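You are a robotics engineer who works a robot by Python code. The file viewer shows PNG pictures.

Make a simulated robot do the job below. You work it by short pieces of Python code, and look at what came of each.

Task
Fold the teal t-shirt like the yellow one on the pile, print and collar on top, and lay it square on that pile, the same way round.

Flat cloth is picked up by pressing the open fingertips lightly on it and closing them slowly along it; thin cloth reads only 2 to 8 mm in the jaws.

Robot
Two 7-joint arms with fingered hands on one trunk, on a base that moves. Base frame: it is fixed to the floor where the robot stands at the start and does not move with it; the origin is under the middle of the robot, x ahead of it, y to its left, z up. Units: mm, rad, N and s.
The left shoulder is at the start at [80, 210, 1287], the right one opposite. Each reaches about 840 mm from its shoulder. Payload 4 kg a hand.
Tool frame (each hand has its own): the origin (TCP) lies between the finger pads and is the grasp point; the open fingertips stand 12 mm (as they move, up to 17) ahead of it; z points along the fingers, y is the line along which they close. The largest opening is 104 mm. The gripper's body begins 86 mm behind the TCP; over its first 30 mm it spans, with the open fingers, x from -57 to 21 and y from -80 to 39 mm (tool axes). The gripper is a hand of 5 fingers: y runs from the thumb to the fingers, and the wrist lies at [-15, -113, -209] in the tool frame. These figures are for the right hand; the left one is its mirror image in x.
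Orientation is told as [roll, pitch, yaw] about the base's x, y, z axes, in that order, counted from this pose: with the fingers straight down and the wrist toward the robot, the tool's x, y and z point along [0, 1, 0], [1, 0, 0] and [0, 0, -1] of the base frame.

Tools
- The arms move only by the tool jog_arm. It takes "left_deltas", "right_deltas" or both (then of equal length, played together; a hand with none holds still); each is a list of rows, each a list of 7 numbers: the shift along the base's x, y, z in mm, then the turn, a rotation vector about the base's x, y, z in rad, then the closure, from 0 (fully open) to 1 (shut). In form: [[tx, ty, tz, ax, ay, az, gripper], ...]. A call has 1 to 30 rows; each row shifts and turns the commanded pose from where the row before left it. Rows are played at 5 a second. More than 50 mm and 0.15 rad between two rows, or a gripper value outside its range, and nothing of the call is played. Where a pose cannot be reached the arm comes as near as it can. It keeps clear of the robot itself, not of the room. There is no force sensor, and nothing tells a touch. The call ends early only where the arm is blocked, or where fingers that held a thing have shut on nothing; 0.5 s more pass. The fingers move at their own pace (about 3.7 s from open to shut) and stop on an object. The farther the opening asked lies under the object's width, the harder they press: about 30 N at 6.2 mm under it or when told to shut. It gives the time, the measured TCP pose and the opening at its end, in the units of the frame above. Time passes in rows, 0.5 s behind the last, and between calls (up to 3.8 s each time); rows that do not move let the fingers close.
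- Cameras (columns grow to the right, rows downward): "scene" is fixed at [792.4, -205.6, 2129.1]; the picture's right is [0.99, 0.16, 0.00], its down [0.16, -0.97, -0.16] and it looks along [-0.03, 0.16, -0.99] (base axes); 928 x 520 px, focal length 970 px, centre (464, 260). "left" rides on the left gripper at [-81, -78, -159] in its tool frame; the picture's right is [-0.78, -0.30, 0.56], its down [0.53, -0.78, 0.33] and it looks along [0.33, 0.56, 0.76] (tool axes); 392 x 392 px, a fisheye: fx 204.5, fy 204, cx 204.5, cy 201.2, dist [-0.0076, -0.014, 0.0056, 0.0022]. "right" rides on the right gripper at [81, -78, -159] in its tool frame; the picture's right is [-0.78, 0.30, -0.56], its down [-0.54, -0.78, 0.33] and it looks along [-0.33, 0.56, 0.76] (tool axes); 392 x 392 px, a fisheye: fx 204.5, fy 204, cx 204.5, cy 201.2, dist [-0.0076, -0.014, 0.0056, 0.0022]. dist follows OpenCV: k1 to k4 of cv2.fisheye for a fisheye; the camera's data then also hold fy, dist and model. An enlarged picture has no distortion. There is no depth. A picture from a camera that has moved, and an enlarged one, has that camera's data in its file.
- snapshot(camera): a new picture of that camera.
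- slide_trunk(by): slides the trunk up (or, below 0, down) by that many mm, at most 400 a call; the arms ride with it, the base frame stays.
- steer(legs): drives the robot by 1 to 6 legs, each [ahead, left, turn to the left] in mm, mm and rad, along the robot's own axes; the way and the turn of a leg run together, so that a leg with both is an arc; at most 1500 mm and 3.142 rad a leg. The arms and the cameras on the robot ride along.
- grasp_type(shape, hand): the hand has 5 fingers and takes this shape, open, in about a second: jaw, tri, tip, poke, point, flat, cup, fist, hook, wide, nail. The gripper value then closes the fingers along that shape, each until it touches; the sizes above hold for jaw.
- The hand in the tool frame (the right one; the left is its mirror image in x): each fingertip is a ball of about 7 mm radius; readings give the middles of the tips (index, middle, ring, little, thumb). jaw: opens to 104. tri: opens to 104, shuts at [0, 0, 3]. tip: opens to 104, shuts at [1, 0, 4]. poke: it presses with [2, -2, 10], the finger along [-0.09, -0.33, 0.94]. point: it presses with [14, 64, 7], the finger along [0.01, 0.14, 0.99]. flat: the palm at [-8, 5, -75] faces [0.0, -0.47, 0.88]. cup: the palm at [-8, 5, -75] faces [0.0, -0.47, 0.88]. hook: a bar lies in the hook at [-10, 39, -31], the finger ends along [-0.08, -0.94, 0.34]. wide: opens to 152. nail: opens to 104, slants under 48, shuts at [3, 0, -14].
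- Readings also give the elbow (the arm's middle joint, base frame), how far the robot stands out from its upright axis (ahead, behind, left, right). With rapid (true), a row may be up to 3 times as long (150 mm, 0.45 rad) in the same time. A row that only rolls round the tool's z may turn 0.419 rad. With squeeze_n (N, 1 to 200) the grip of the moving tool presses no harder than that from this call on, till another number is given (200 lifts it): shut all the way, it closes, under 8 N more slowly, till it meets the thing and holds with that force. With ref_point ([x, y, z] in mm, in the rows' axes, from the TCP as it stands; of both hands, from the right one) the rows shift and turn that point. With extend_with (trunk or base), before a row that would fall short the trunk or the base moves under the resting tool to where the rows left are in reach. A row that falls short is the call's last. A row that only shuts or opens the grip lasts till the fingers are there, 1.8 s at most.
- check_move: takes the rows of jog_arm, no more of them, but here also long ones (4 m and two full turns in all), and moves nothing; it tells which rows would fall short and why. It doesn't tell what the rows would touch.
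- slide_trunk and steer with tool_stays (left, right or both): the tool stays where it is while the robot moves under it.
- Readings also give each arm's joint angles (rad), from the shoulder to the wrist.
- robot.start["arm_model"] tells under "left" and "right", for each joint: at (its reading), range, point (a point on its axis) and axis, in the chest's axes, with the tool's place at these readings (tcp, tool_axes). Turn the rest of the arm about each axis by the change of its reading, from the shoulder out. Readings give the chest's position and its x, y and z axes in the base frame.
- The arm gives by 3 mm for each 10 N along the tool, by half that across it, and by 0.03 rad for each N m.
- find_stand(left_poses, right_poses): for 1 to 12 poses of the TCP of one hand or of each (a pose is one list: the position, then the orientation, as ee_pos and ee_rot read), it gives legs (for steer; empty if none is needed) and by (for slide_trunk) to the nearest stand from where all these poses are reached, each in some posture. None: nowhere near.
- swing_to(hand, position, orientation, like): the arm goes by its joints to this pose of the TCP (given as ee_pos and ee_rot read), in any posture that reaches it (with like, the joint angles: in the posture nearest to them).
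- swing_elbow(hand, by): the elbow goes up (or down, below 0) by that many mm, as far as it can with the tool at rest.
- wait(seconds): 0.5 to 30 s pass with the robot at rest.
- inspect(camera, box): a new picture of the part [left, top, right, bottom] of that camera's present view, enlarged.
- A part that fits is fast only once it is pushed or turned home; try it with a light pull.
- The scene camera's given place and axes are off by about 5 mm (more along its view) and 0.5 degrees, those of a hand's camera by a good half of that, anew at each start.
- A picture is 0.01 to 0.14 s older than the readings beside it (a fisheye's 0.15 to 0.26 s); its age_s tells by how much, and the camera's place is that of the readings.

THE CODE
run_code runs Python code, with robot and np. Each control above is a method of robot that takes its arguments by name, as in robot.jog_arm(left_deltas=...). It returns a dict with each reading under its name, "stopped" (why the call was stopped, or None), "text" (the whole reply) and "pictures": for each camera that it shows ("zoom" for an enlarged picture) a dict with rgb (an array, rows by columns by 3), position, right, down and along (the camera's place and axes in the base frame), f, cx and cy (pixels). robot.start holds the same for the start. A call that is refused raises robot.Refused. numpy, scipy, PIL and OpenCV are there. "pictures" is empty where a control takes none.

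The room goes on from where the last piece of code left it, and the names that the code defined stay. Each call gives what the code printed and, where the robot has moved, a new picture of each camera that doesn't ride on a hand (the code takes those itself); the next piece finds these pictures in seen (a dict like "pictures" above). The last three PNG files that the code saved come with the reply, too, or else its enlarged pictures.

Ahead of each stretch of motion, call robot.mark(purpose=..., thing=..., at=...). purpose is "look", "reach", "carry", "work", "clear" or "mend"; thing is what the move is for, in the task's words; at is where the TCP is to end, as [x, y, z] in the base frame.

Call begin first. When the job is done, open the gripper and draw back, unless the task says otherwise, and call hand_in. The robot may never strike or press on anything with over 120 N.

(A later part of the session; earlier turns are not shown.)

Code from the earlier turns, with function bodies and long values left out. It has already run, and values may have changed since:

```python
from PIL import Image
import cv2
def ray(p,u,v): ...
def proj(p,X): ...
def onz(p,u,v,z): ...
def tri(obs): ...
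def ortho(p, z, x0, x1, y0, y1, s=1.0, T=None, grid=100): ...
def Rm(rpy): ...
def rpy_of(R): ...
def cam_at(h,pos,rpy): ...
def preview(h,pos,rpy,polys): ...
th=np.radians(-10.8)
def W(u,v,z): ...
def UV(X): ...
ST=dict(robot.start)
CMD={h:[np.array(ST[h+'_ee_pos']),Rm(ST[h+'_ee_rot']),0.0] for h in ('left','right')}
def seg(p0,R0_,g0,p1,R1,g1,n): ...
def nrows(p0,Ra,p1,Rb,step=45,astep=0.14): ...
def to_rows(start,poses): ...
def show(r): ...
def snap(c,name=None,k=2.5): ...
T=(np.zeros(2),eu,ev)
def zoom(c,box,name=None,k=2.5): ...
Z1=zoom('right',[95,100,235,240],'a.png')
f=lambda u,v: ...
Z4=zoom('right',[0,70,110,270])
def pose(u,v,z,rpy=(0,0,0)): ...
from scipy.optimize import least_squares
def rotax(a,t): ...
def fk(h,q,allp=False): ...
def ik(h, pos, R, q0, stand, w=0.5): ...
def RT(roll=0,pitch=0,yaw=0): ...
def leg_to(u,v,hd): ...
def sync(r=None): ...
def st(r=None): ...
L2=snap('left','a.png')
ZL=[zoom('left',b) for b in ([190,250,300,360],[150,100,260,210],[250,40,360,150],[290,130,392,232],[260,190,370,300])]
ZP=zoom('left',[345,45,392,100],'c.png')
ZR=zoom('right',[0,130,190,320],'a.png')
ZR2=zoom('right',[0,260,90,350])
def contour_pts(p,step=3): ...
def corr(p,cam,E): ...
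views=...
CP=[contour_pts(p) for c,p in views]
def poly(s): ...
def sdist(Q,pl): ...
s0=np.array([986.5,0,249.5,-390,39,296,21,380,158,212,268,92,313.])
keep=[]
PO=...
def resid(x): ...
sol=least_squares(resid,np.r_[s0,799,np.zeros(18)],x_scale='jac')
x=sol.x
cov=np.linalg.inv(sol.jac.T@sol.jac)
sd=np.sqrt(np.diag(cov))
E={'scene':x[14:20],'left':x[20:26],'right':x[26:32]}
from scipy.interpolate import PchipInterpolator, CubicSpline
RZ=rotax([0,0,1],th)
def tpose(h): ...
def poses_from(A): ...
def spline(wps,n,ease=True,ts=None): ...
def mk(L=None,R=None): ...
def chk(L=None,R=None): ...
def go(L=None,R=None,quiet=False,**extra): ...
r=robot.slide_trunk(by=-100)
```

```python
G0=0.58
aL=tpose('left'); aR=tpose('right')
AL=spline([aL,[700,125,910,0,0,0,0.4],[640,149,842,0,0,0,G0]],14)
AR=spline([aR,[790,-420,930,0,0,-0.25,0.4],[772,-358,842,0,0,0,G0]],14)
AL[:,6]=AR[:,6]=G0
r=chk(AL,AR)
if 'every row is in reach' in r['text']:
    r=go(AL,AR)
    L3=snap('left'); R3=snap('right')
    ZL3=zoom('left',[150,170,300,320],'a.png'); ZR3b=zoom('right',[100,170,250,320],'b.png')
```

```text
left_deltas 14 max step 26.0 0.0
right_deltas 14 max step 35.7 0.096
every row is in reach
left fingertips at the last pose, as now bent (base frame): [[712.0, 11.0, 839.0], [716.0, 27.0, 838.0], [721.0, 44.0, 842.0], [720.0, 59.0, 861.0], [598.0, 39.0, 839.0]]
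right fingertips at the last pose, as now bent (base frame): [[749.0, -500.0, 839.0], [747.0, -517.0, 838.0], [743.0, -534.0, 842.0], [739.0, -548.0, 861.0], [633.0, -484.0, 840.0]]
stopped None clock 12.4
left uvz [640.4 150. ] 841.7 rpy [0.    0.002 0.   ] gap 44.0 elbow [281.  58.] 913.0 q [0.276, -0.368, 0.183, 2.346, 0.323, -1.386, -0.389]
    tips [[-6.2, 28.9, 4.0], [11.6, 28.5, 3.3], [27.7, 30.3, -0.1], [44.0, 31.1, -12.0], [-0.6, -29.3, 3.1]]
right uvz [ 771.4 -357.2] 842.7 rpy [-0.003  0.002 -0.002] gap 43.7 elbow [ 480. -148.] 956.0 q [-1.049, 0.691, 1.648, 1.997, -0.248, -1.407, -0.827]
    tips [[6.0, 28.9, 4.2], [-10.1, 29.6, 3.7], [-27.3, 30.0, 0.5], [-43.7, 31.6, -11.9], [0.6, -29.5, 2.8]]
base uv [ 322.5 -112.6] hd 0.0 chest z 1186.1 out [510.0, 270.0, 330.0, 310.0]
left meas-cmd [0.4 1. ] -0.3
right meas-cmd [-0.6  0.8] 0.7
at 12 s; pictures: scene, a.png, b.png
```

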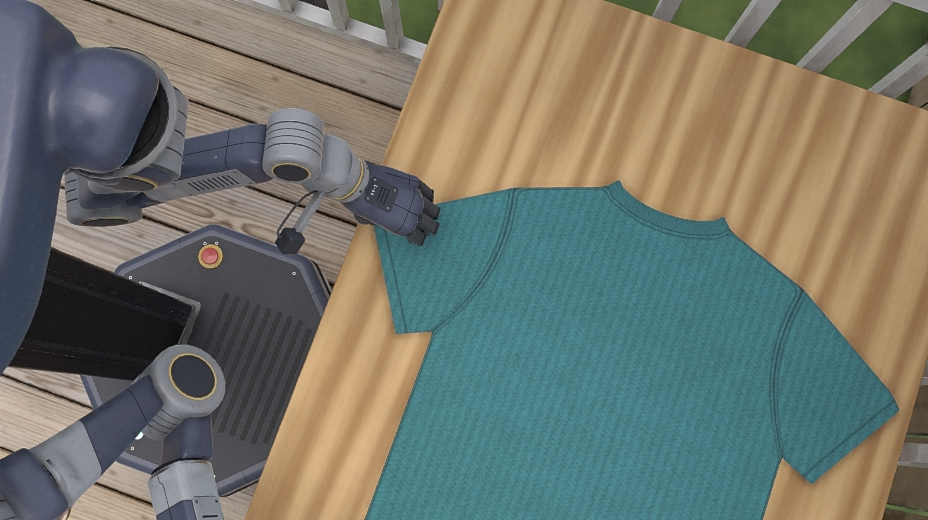

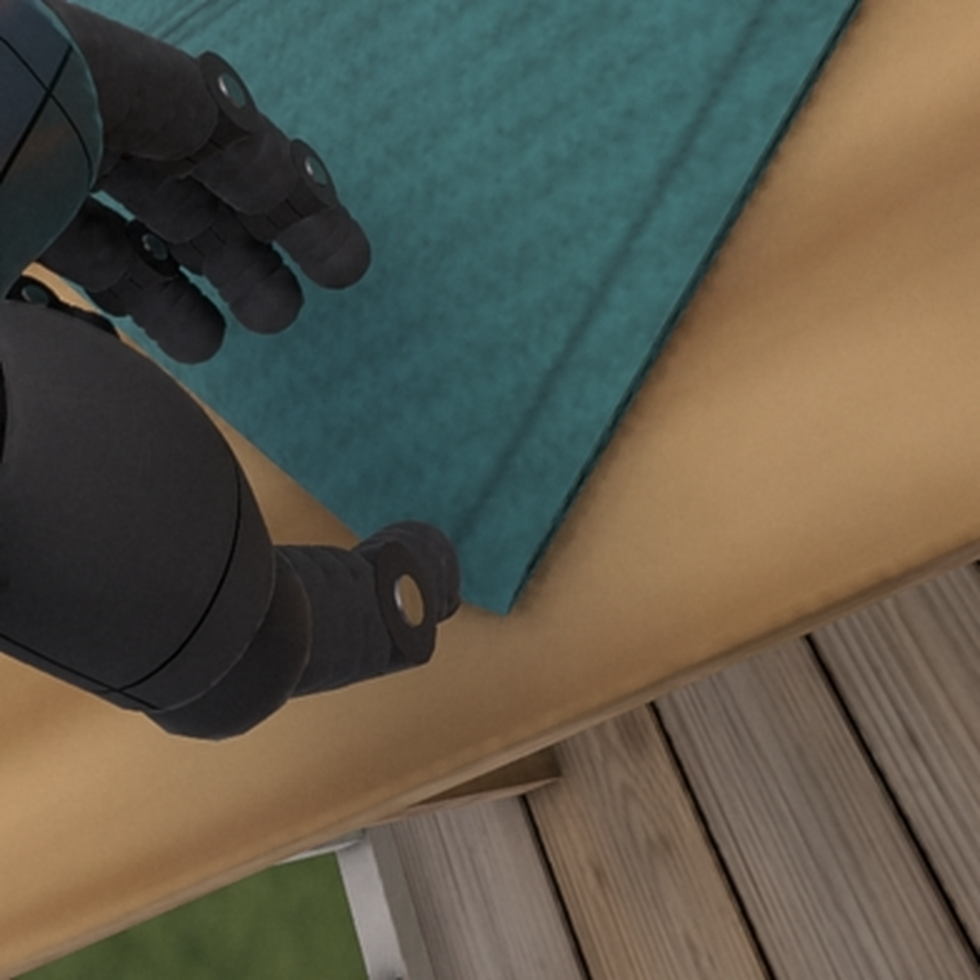

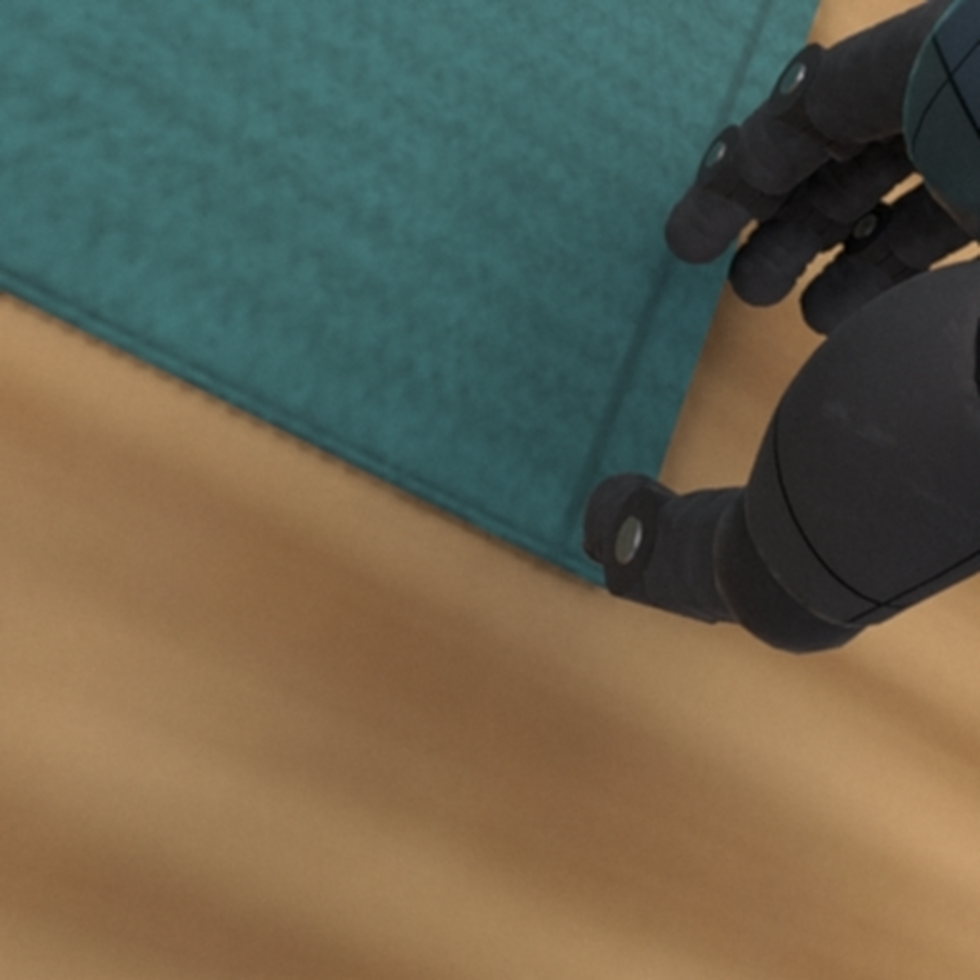

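```python
def tips(h,r=None):
    r=r or ST
    return np.array(r[h+'_ee_pos'])+np.array(r[h+'_fingertips'])@Rm(r[h+'_ee_rot']).T
def overlay(p,h,z=803,k=2.5,useE=True):
    im=np.array(Image.fromarray(p['rgb']).resize((int(392*k),int(392*k)),Image.LANCZOS))
    for q,col in ((p,(255,255,0)),(corr(p,h,E),(255,0,0))):
        for t in tips(h)[[0,1,2,4]]:
            uv=proj(q,t)*k; rr=7*q['f']*k/((t-q['position'])@q['along'])
            cv2.circle(im,tuple(map(int,uv)),int(rr),col,1)
            uv=proj(q,[t[0],t[1],z])*k; cv2.drawMarker(im,tuple(map(int,uv)),col,cv2.MARKER_CROSS,14,1)
    return im
Image.fromarray(overlay(ZL3,'left')).save('a.png'); Image.fromarray(overlay(ZR3b,'right')).save('b.png')
for z in (798,803):
  for q in (ZL3,corr(ZL3,'left',E)): print(z,'tip A',UV(onz(q,*f(508,616),z)).round(1))
  for q in (ZR3b,corr(ZR3b,'right',E)): print(z,'hem side',UV(onz(q,*f(300,443),z)).round(1),'hem',UV(onz(q,*f(690,375),z)).round(1))
```

```text
798 tip A [604.  159.2]
798 tip A [606.8 151.9]
798 hem side [ 742.7 -310.2] hem [ 794.7 -380.9]
798 hem side [ 737.7 -311. ] hem [ 790.8 -382.4]
803 tip A [602.9 157. ]
803 tip A [605.7 149.7]
803 hem side [ 741.5 -309.4] hem [ 792.3 -378.3]
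803 hem side [ 736.5 -310.2] hem [ 788.3 -379.8]
at 12 s; pictures: a.png, b.png
```

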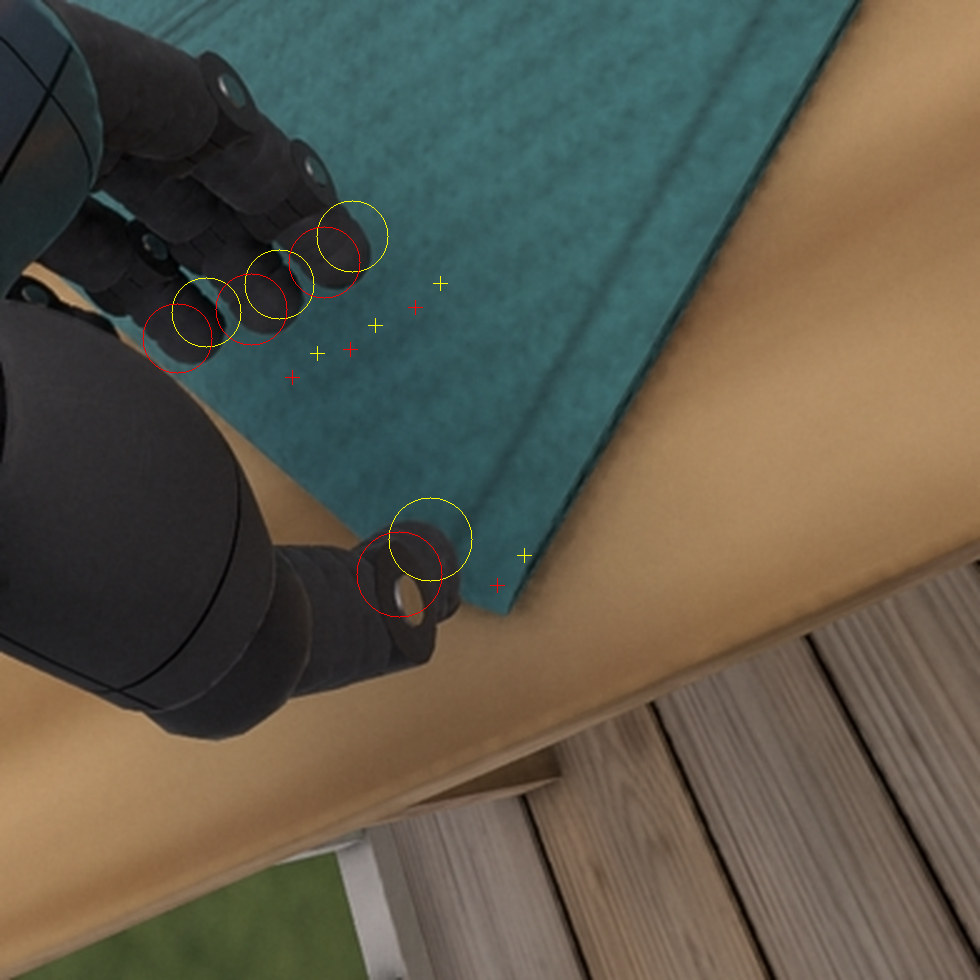

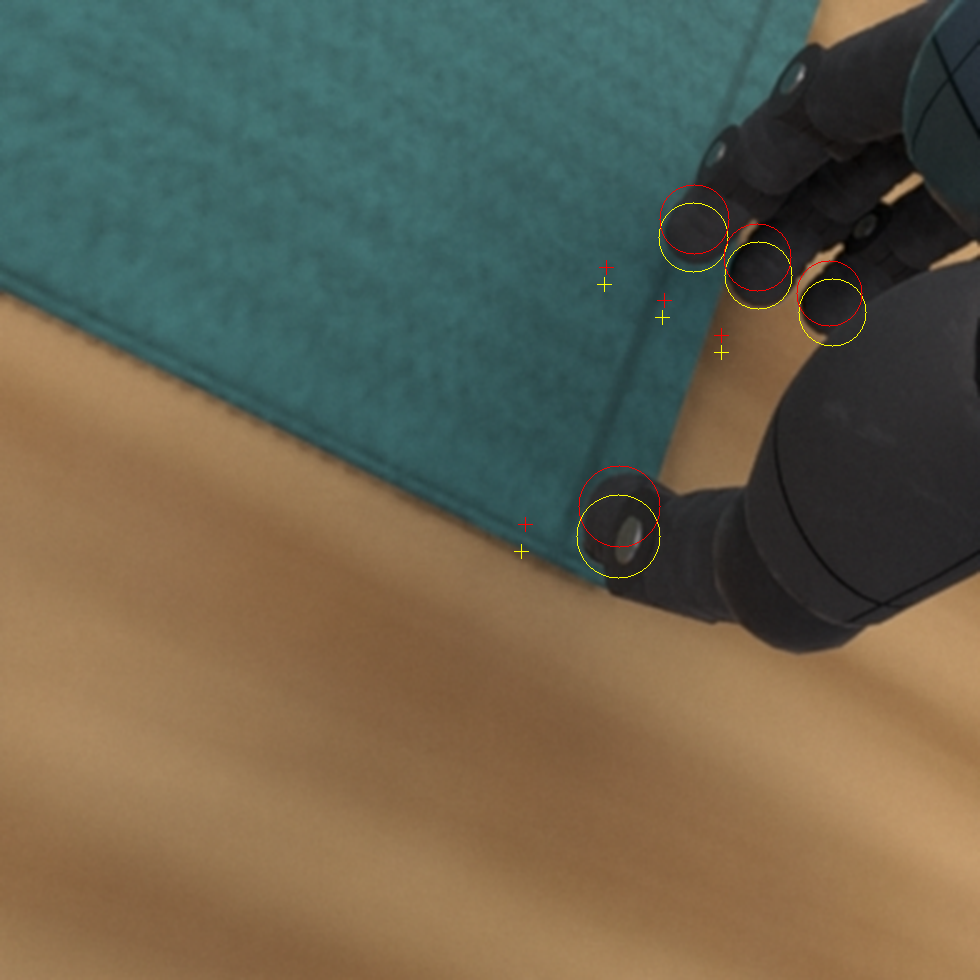

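```python
FT=[('left',ZL3,tips('left')[[0,1,2,4]],[(333,251),(265,296),(187,325),(418,562)]),('right',ZR3b,tips('right')[[0,1,2,4]],[(700,228),(762,270),(833,300),(622,514)])]
views2=[(c,p,0) for c,p in views[:4]]+[('left',L2,1),('right',Z4,0),('right',ZR2,1)]+[('left',z,1) for z in ZL]+[('left',ZL3,2),('right',ZR3b,2),('left',L3,2),('right',R3,2)]
keep2=[]
for c,p,s in views2:
    cp=contour_pts(p)+0.5*(p.get('model') is None); Q=UV(onz(p,cp[:,0],cp[:,1],802)); d=sdist(Q,poly(s0)); keep2.append(cp[(abs(d)<20)&(Q[:,1]<250)])
BP=[None,W(205,-125,0),W(322,-112,0)]
def cb(p,c,E,s,x):
    q=corr(p,c,E)
    if s:
        b=x[32+3*(s-1):35+3*(s-1)]; Rz=rotax([0,0,1],b[2])
        q['position']=BP[s]+Rz@(q['position']-BP[s])+np.r_[b[:2],0]
        for k_ in ('right','down','along'): q[k_]=Rz@q[k_]
    return q
sOf={id(Z1):0,id(ZR):1,id(ZP):1}
def resid(x):
    E={'scene':x[14:20],'left':x[20:26],'right':x[26:32]}; out=[]
    for (c,p,s),cp in zip(views2,keep2):
        q=cb(p,c,E,s,x); X=onz(q,cp[:,0],cp[:,1],x[13]); rng=np.linalg.norm(X-q['position'],axis=1)
        sig=np.maximum(1.2,0.7*rng/p['f']*rng/(q['position'][2]-x[13]))*np.sqrt(max(1,len(cp)/12))
        out.append(sdist(UV(X),poly(x[:13]))/sig)
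    for n,o in PO.items():
        X,rs=tri([(cb(p,c,E,sOf[id(p)],x),*uv) for c,p,uv in o]); out.append(np.array(rs)/1.5)
    for c,p,X,uv in FT: out.append((proj(corr(p,c,E),X)*2.5-np.array(uv)).ravel()/6)
    out+= [x[14:17]/[5,5,8],x[17:20]/0.007,x[20:23]/2.5,x[23:26]/0.005,x[26:29]/2.5,x[29:32]/0.005,(x[9:13]-s0[9:13])/5,x[32:38]/[2,2,.003,2,2,.003]]
    return np.concatenate(out)
sol=least_squares(resid,np.r_[s0,802,np.zeros(24)],x_scale='jac')
x=sol.x; cov=np.linalg.inv(sol.jac.T@sol.jac); sd=np.sqrt(np.diag(cov))
print(x[:14].round(3),sd[:14].round(2)); print(x[14:].reshape(4,6).round(4),sol.cost)
E={'scene':x[14:20],'left':x[20:26],'right':x[26:32]}
for (c,p,s),cp in zip(views2,keep2):
    d=sdist(UV(onz(cb(p,c,E,s,x),cp[:,0],cp[:,1],x[13])),poly(x[:13])); print(c,len(d),d.mean().round(2),d.std().round(2))
print(poly(x[:13]).round(1)); XS=x.copy()
for n,o in PO.items():
    X,rs=tri([(cb(p,c,E,sOf[id(p)],x),*uv) for c,p,uv in o]); print(n,UV(X).round(1),X[2].round(1),np.round(rs,1))
```

```text
[ 990.699   -0.003  249.725 -384.226   36.008  298.272   15.425  385.971  156.144  212.238  268.369   92.     313.     799.473] [1.62 0.   0.72 1.31 1.49 1.09 1.3  1.26 1.26 4.29 3.03 5.   5.   1.52]
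[[ 0.0436  1.2453 -4.6496 -0.0021  0.0017  0.0055]
 [ 1.9764 -1.9137  4.0755  0.0009  0.0051 -0.0025]
 [ 0.0432  2.3242 -5.0547  0.0022 -0.003  -0.0026]
 [ 2.9729 -2.4759 -0.0023  1.1389 -1.3471 -0.0031]] 51.52710031639165
scene 350 0.06 0.65
left 166 0.63 2.16
right 156 2.1 2.98
right 114 1.08 1.55
left 278 -0.38 2.54
right 215 0.49 1.77
right 165 -0.45 0.56
left 230 -0.14 0.71
left 202 0.02 1.19
left 206 0.08 0.34
left 267 -0.18 0.22
left 267 -0.27 0.34
left 126 -0.33 0.83
right 147 -0.23 0.32
left 215 -0.1 1.87
right 227 1.59 2.0
[[ 899.7  313.3]
 [ 779.3  269.1]
 [ 605.2  157.4]
 [ 692.5   16.4]
 [ 741.1   36.8]
 [ 739.7 -383.4]
 [1239.2 -385. ]
 [1240.5   35.2]
 [1289.    14.4]
 [1377.2  154.9]
 [1203.8  267.7]
 [1083.7  312.7]]
foldL [1011.7 -505. ] 826.1 [2.4 2.8 2.1]
colL [ 678.  -631.7] 829.8 [2.7 2.7]
b1 [ 976.2 -653.4] 835.3 [0.2 0.2]
b2 [ 940.3 -685.8] 838.0 [1. 1.]
b3 [ 928.5 -639.7] 834.9 [0.6 0.6]
at 12 s; pictures: none, as the robot has not moved
```

```python
robot.mark(purpose="reach",thing="the teal t-shirt's near sleeve and hem corner",at=W(641,150,810).tolist())
AL=spline([tpose('left'),[641,150,810,0,0,0,G0]],4); AR=spline([tpose('right'),[776,-356,809.5,0,0,0,G0]],4)
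r=go(AL,AR)
a=zoom('left',[150,170,300,320],'a.png'); b=zoom('right',[100,170,250,320],'b.png')
```

```text
stopped None clock 13.6
left uvz [640.8 150.8] 813.1 rpy [ 0.    -0.005  0.   ] gap 44.0 elbow [267.  54.] 921.0 q [0.274, -0.426, 0.173, 2.265, 0.332, -1.248, -0.419]
    tips [[-6.5, 27.5, 4.0], [11.3, 28.1, 4.5], [27.7, 30.3, -0.1], [44.0, 31.1, -12.0], [-0.6, -29.3, 3.1]]
right uvz [ 774.8 -355.5] 813.2 rpy [-0.005 -0.005 -0.004] gap 43.7 elbow [ 467. -151.] 950.0 q [-1.108, 0.651, 1.728, 1.927, -0.19, -1.3, -0.82]
    tips [[5.6, 28.2, 4.5], [-10.4, 27.6, 3.1], [-27.3, 30.0, 0.5], [-43.7, 31.6, -11.9], [-0.7, -29.7, 2.8]]
base uv [ 322.5 -112.5] hd 0.0 chest z 1186.4 out [520.0, 270.0, 330.0, 300.0]
left meas-cmd [-0.2  0.8] 3.1
right meas-cmd [-1.2  0.5] 3.7
at 14 s; pictures: scene, a.png, b.png
```

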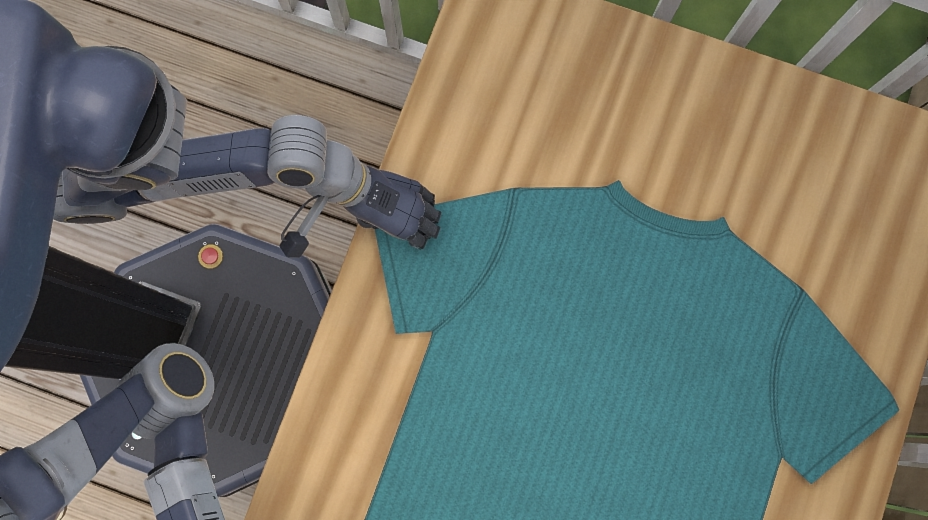

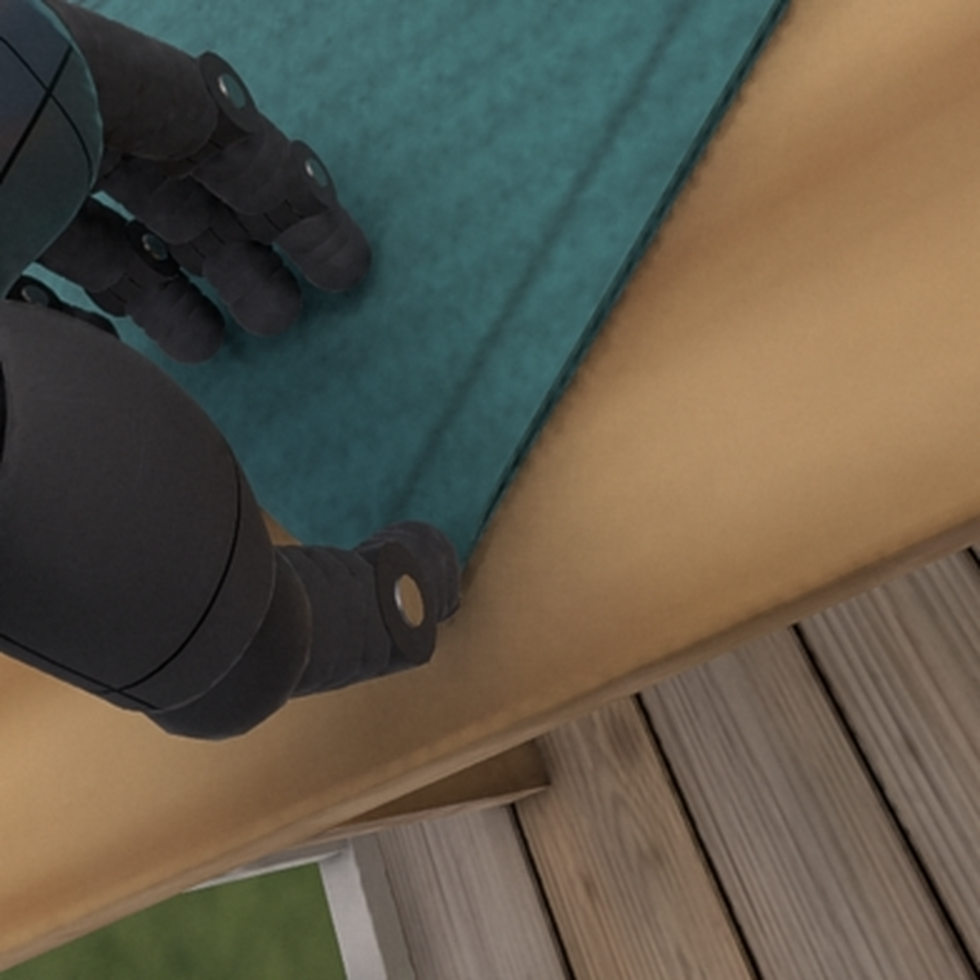

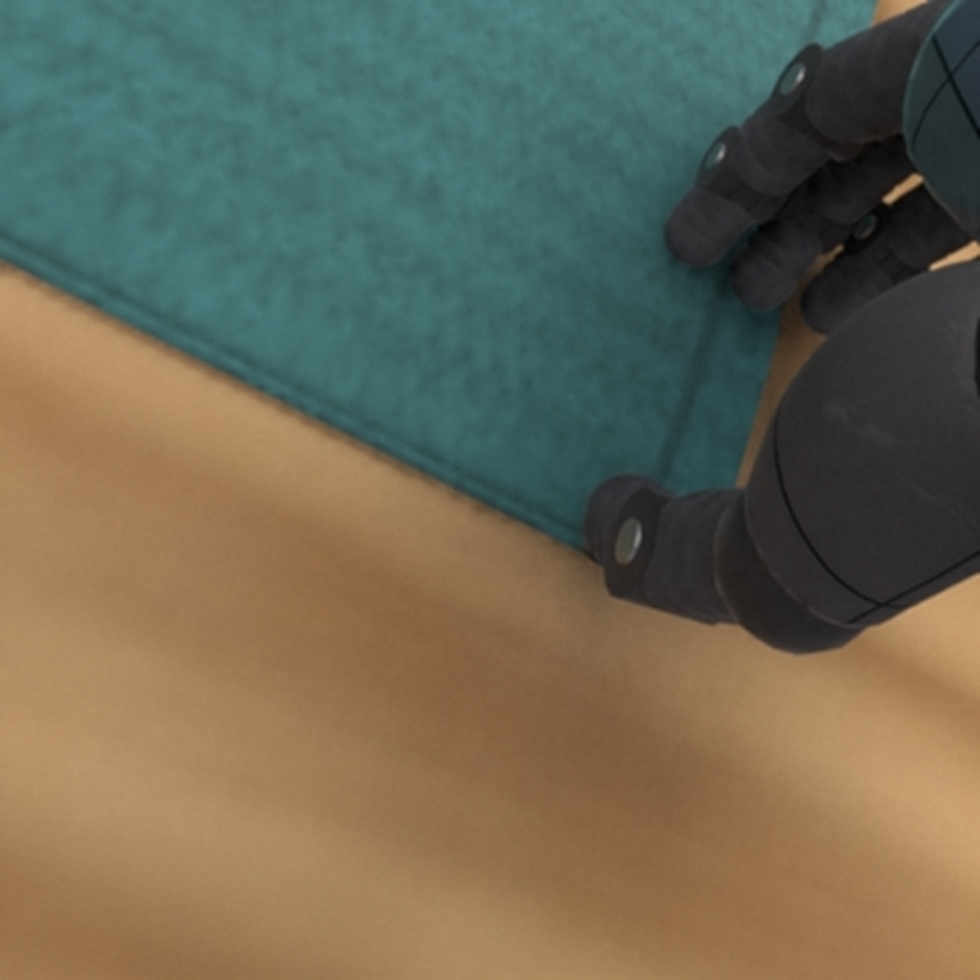

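```python
def closing(h,shift,n=10,dz=0.8,dp=-0.012,extra=2):
    a=tpose(h); out=[]
    for i in range(1,n+1):
        b=a.copy(); s=i/n; b[:2]+=np.array(shift)*s; b[6]=a[6]+(1-a[6])*s
        e=min(1,i/2); b[2]+=dz*e; b[4]+=dp*e; out.append(b)
    return np.array(out+[out[-1]]*extra)
robot.mark(purpose="reach",thing="the teal t-shirt's near sleeve and hem corner",at=W(659,150,811).tolist())
r=go(closing('left',(18,0)),closing('right',(18,0)))
a=zoom('left',[150,170,300,320],'a.png'); b=zoom('right',[100,170,250,320],'b.png')
```

```text
stopped None clock 16.5
left uvz [659.  151.6] 813.2 rpy [ 0.002 -0.016  0.   ] gap 2.8 elbow [283.  60.] 913.0 q [0.264, -0.361, 0.157, 2.231, 0.307, -1.258, -0.396]
    tips [[-7.5, 9.0, 4.3], [12.2, 9.3, 4.5], [26.6, 3.5, 0.6], [43.2, 5.2, -12.6], [0.4, 2.3, -2.5]]
right uvz [ 793.5 -355.5] 813.4 rpy [-0.007 -0.014 -0.006] gap 5.0 elbow [ 478. -153.] 951.0 q [-1.044, 0.665, 1.66, 1.873, -0.215, -1.276, -0.806]
    tips [[11.8, 9.1, 3.2], [-10.9, 10.0, 3.6], [-26.7, 4.9, 1.1], [-43.5, 6.1, -12.5], [3.4, -4.0, 0.4]]
base uv [ 322.5 -112.6] hd 0.0 chest z 1186.2 out [520.0, 270.0, 330.0, 300.0]
left meas-cmd [-0.   1.6] 2.4
right meas-cmd [-0.5  0.5] 3.1
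at 17 s; pictures: scene, a.png, b.png
```

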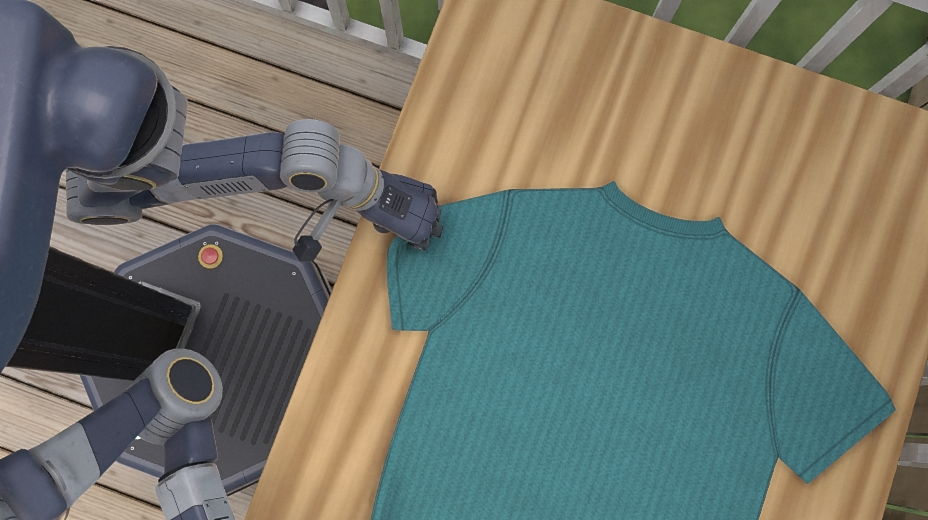

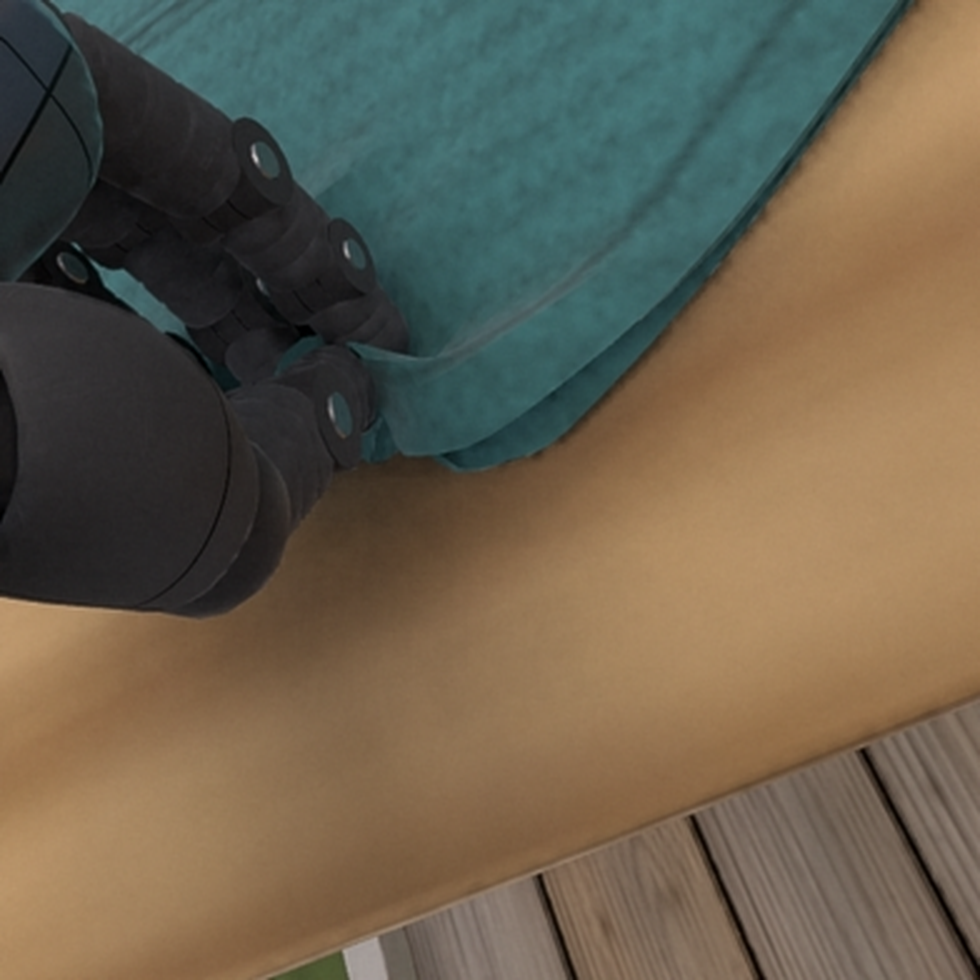

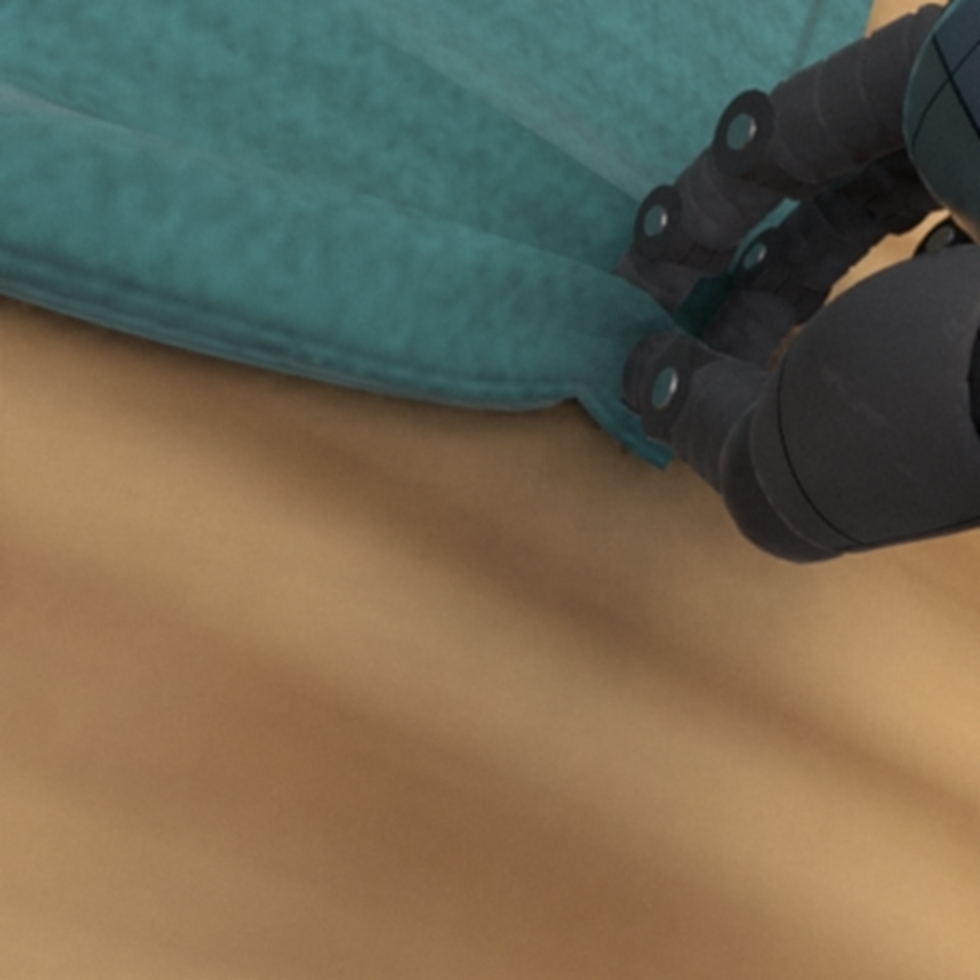

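```python
E={'scene':np.array([-0.4,1.3,-2.0,-0.0029,0.0004,0.0058]),'left':XS[20:26],'right':XS[26:32]}
def arc(a,b,H,phis):
    out=[]
    for ph in phis:
        s=(1-np.cos(ph))/2; p=a+(b-a)*s; p[2]=a[2]+(b[2]-a[2])*ph/np.pi+H*np.sin(ph); out.append(p)
    return np.array(out)
aL=tpose('left'); aR=tpose('right'); aL[2]=aR[2]=813
bL=np.array([1022,150,828,0,0,0,1.]); bR=np.array([889,-356,827,0,0,0,1.])
ph=np.pi/2*np.array([0.06,0.15,0.26,0.38,0.5,0.62,0.74,0.86,0.95,1.0])
AL=arc(aL,bL,140,ph); AR=arc(aR,bR,36,ph)
robot.mark(purpose="work",thing="the teal t-shirt: fold the near side in",at=W(*bL[:3]).tolist())
r=chk(AL,AR)
if 'every row is in reach' in r['text']:
    r=go(AL,AR); snap('left','a.png'); snap('right','b.png')
```

```text
left_deltas 10 max step 33.7 0.001
right_deltas 10 max step 9.0 0.001
every row is in reach
left fingertips at the last pose, as now bent (base frame): [[861.0, -18.0, 956.0], [865.0, 0.0, 956.0], [862.0, 17.0, 960.0], [867.0, 33.0, 972.0], [856.0, -9.0, 962.0]]
right fingertips at the last pose, as now bent (base frame): [[771.0, -496.0, 854.0], [768.0, -519.0, 853.0], [759.0, -533.0, 856.0], [757.0, -549.0, 869.0], [757.0, -501.0, 856.0]]
stopped None clock 19.2
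left uvz [840.9 151.6] 959.9 rpy [-0.    -0.009 -0.002] gap 0.0 elbow [552. 118.] 926.0 q [0.161, 0.595, 0.07, 1.85, 0.105, -1.801, -0.176]
    tips [[-7.9, 9.1, 4.8], [11.8, 9.3, 4.9], [26.5, 1.4, -0.3], [42.1, 3.0, -12.0], [0.3, 2.2, -0.2]]
right uvz [ 840.8 -354.6] 856.7 rpy [-0.007 -0.009 -0.004] gap 1.6 elbow [ 533. -153.] 977.0 q [-0.826, 0.81, 1.417, 1.784, -0.375, -1.353, -0.785]
    tips [[10.5, 7.6, 3.6], [-10.1, 7.8, 4.5], [-26.6, 3.7, 0.9], [-41.6, 4.5, -11.7], [1.8, 1.9, -1.1]]
base uv [ 322.5 -112.6] hd 0.0 chest z 1185.8 out [570.0, 270.0, 330.0, 300.0]
left meas-cmd [0.4 1.6] -0.6
right meas-cmd [-0.7  1.4] 0.7
at 20 s; pictures: scene, a.png, b.png
```

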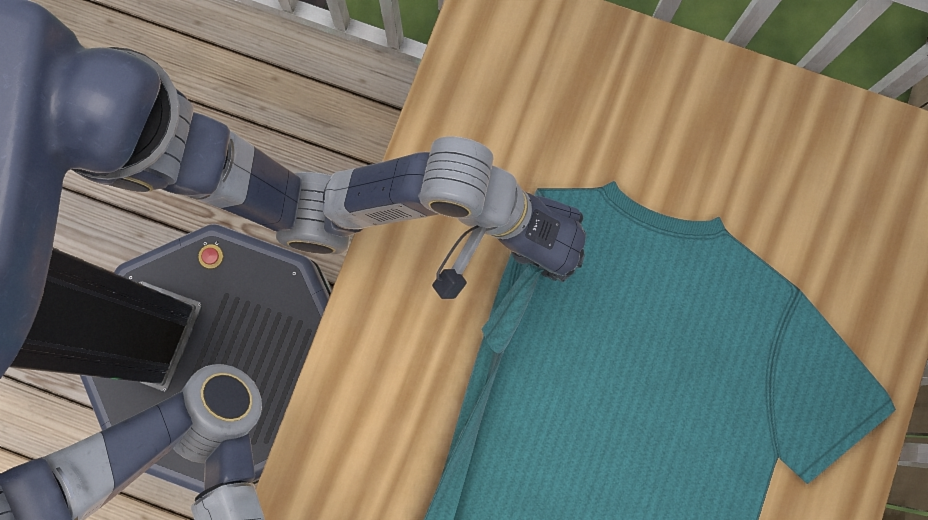

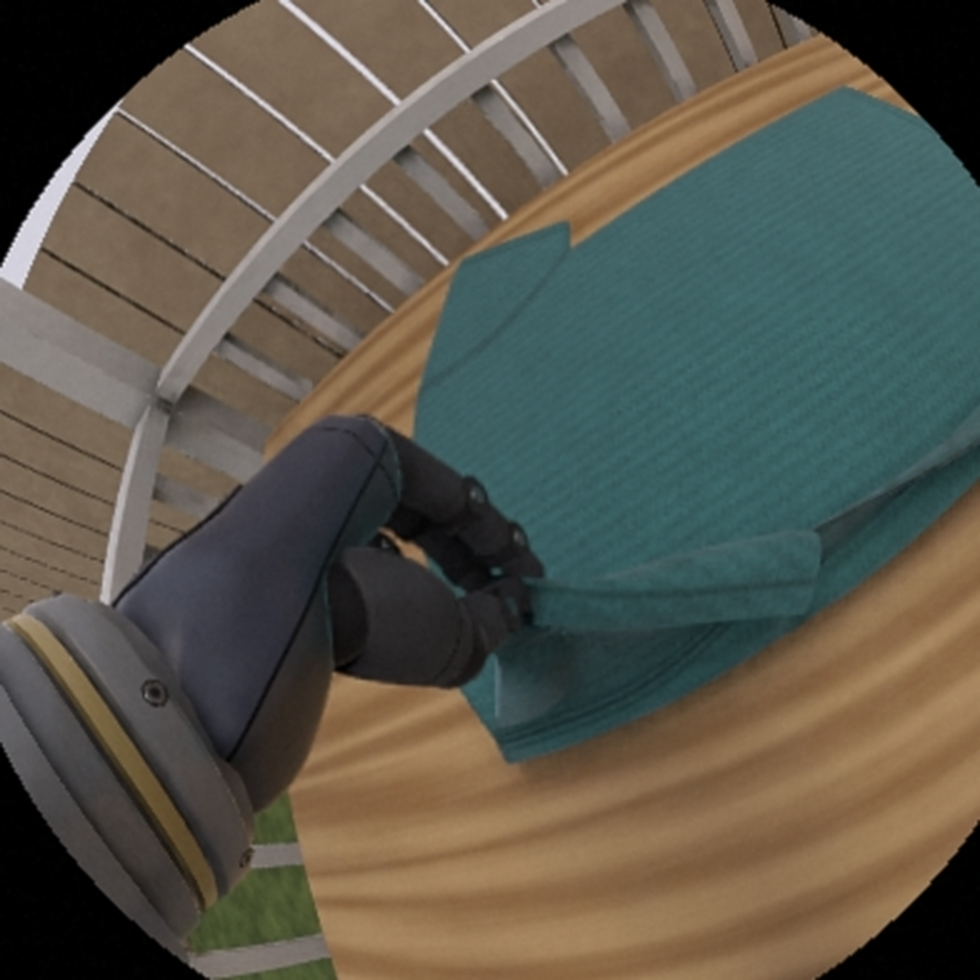

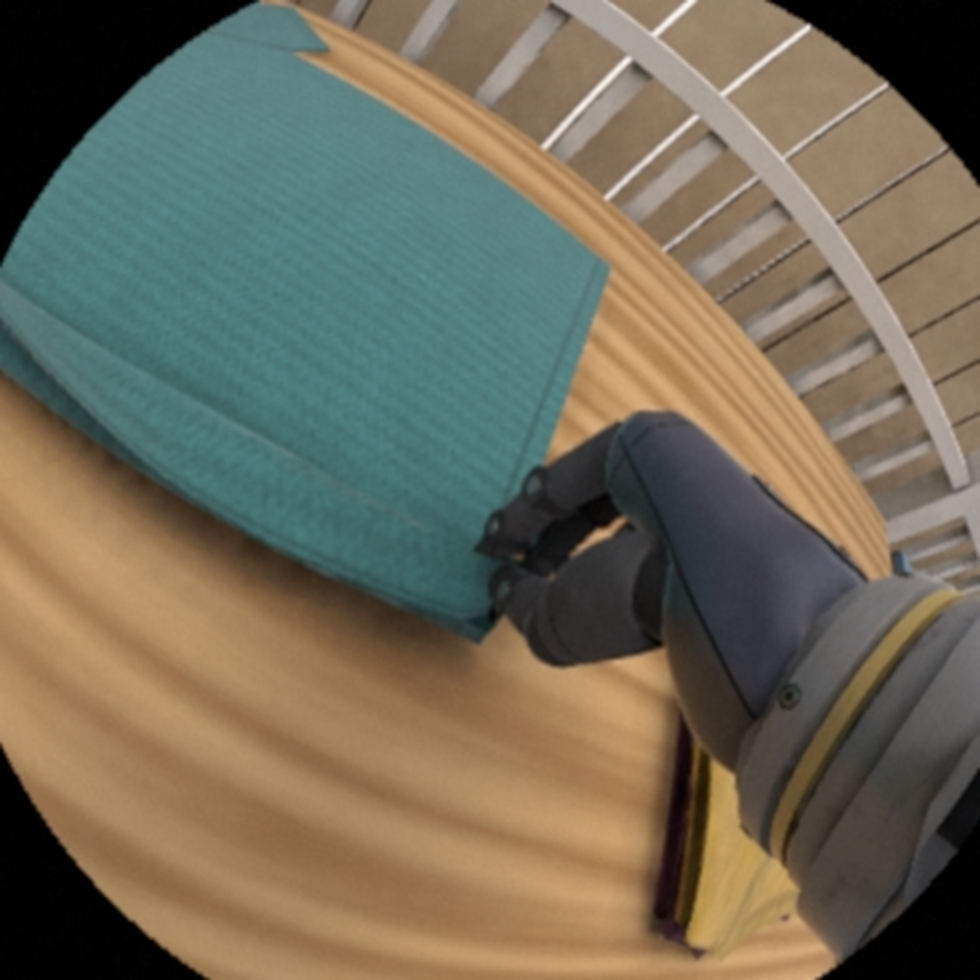

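```python
a=zoom('left',[180,170,340,330],'a.png'); b=zoom('right',[90,140,240,290],'b.png')
c=zoom('scene',[380,160,700,520],'c.png')
```

```text
at 20 s; pictures: a.png, b.png, c.png
```

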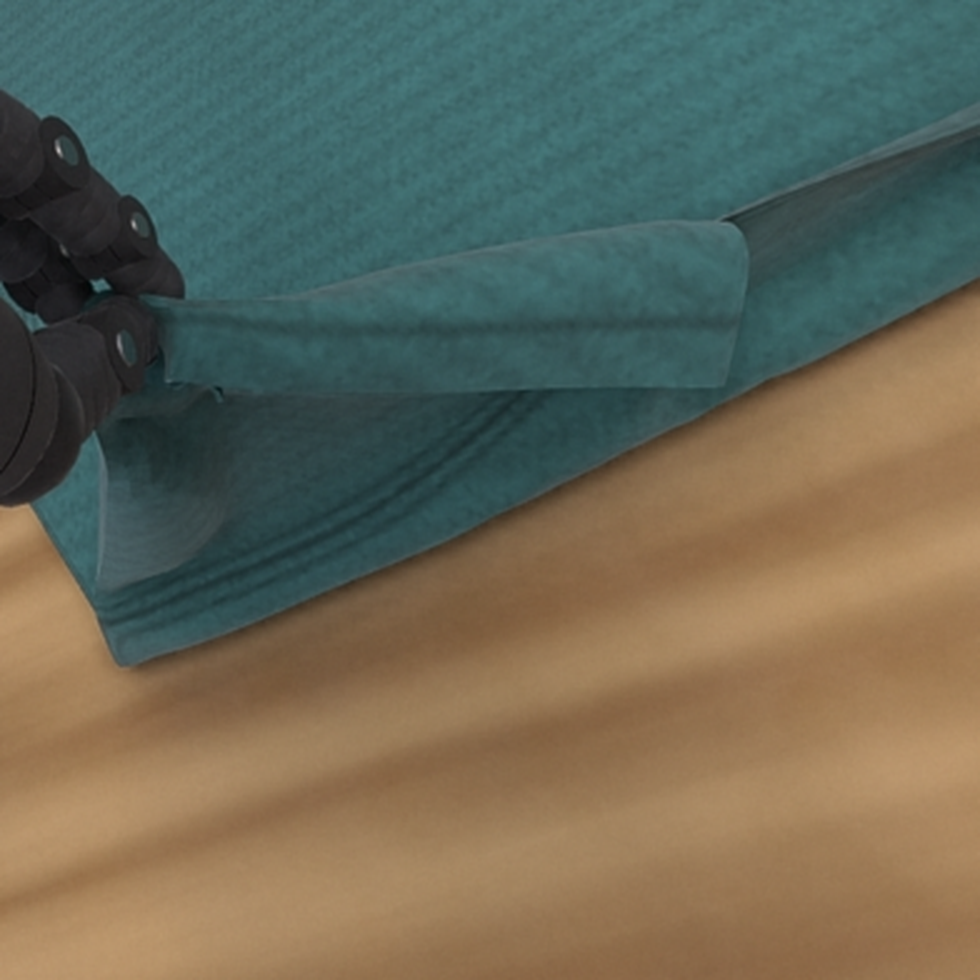

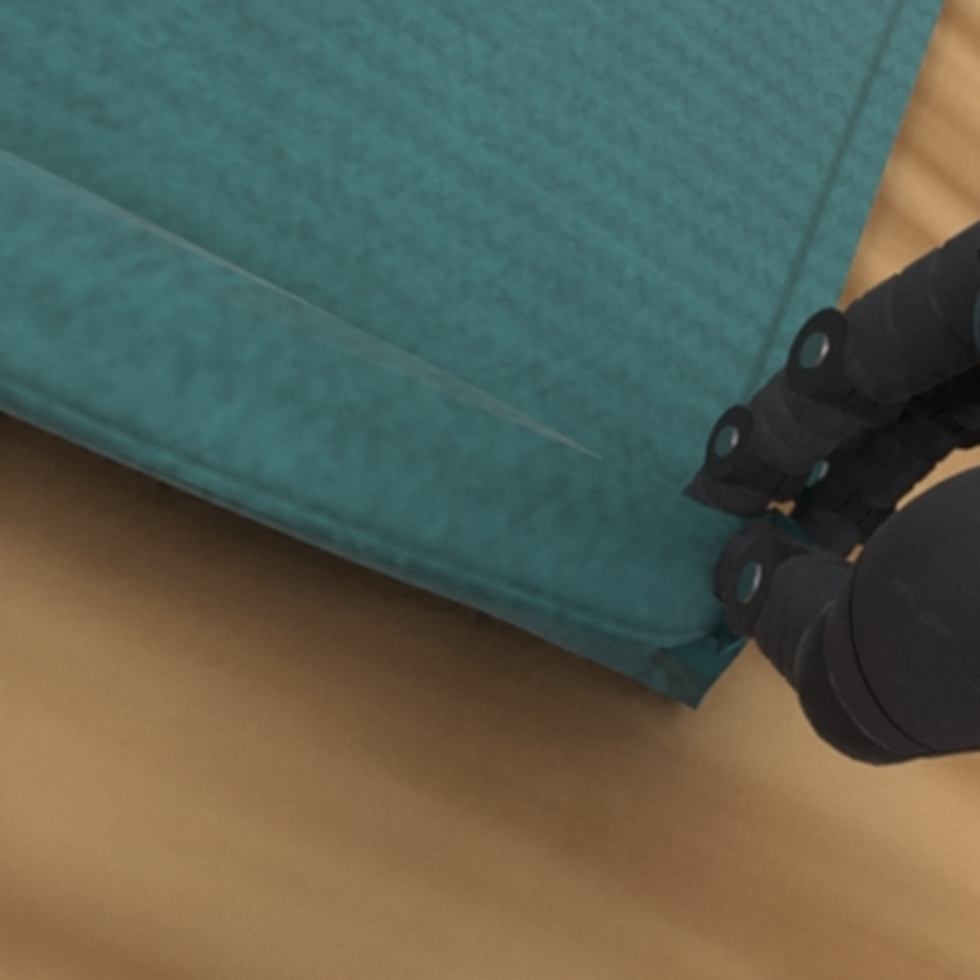

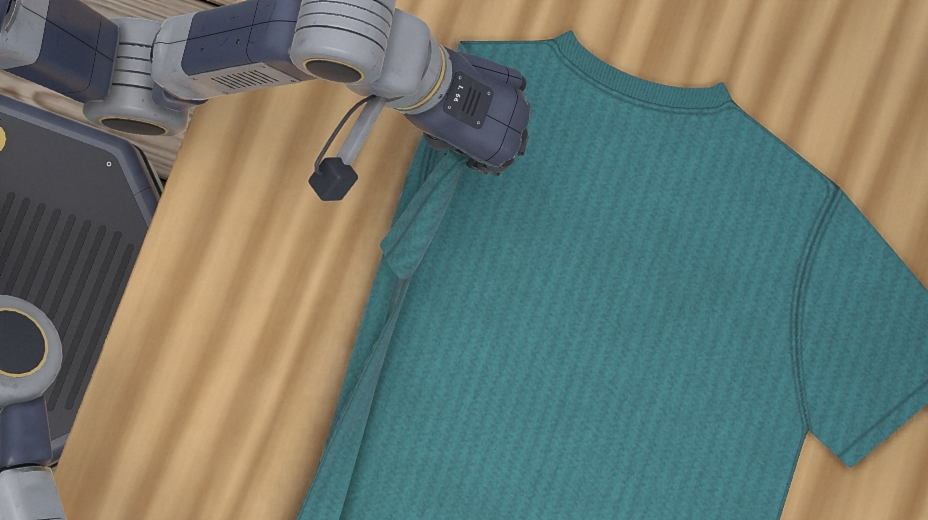

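```python
ph=np.pi/2*(1+np.array([0.07,0.18,0.3,0.42,0.54,0.66,0.78,0.88,0.96,1.0]))
AL=arc(aL,bL,140,ph); AR=arc(aR,bR,36,ph)
r=chk(AL,AR)
def orth_scene(name,z=806,box=(700,1420,-250,400),s=0.75):
    p=corr(snap('scene'),'scene',E); Image.fromarray(ortho(p,z,*box,s,T,50)).save(name); return p
if 'every row is in reach' in r['text']:
    r=go(AL,AR); a=zoom('left',[150,130,370,350],'a.png'); b=zoom('right',[40,100,260,320],'b.png'); S=orth_scene('c.png')
```

```text
left_deltas 10 max step 33.0 0.001
right_deltas 10 max step 8.5 0.001
every row is in reach
left fingertips at the last pose, as now bent (base frame): [[1040.0, -52.0, 823.0], [1043.0, -34.0, 823.0], [1038.0, -17.0, 828.0], [1043.0, -2.0, 840.0], [1034.0, -43.0, 829.0]]
right fingertips at the last pose, as now bent (base frame): [[816.0, -507.0, 824.0], [812.0, -526.0, 824.0], [804.0, -542.0, 827.0], [803.0, -557.0, 840.0], [809.0, -514.0, 829.0]]
stopped None clock 22.7
left uvz [1022.4  151.1] 827.5 rpy [-0.002  0.002 -0.004] gap 0.0 elbow [615. 120.] 977.0 q [0.12, 0.864, 0.044, 0.85, 0.075, -1.075, -0.176]
    tips [[-7.9, 9.1, 4.8], [11.8, 9.3, 4.9], [26.5, 1.4, -0.3], [42.1, 3.0, -12.0], [0.3, 2.2, -0.2]]
right uvz [ 888.8 -354.3] 827.9 rpy [ 0.    -0.002 -0.004] gap 1.6 elbow [ 558. -165.] 984.0 q [-0.709, 0.846, 1.368, 1.548, -0.4, -1.216, -0.757]
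    tips [[10.5, 7.6, 3.6], [-10.1, 7.8, 4.5], [-26.6, 3.7, 0.9], [-41.6, 4.5, -11.7], [1.8, 1.9, -1.1]]
base uv [ 322.5 -112.5] hd 0.0 chest z 1186.3 out [750.0, 270.0, 330.0, 300.0]
left meas-cmd [0.4 1.1] -0.5
right meas-cmd [-0.2  1.7] 0.9
at 23 s; pictures: scene, a.png, b.png, c.png
```

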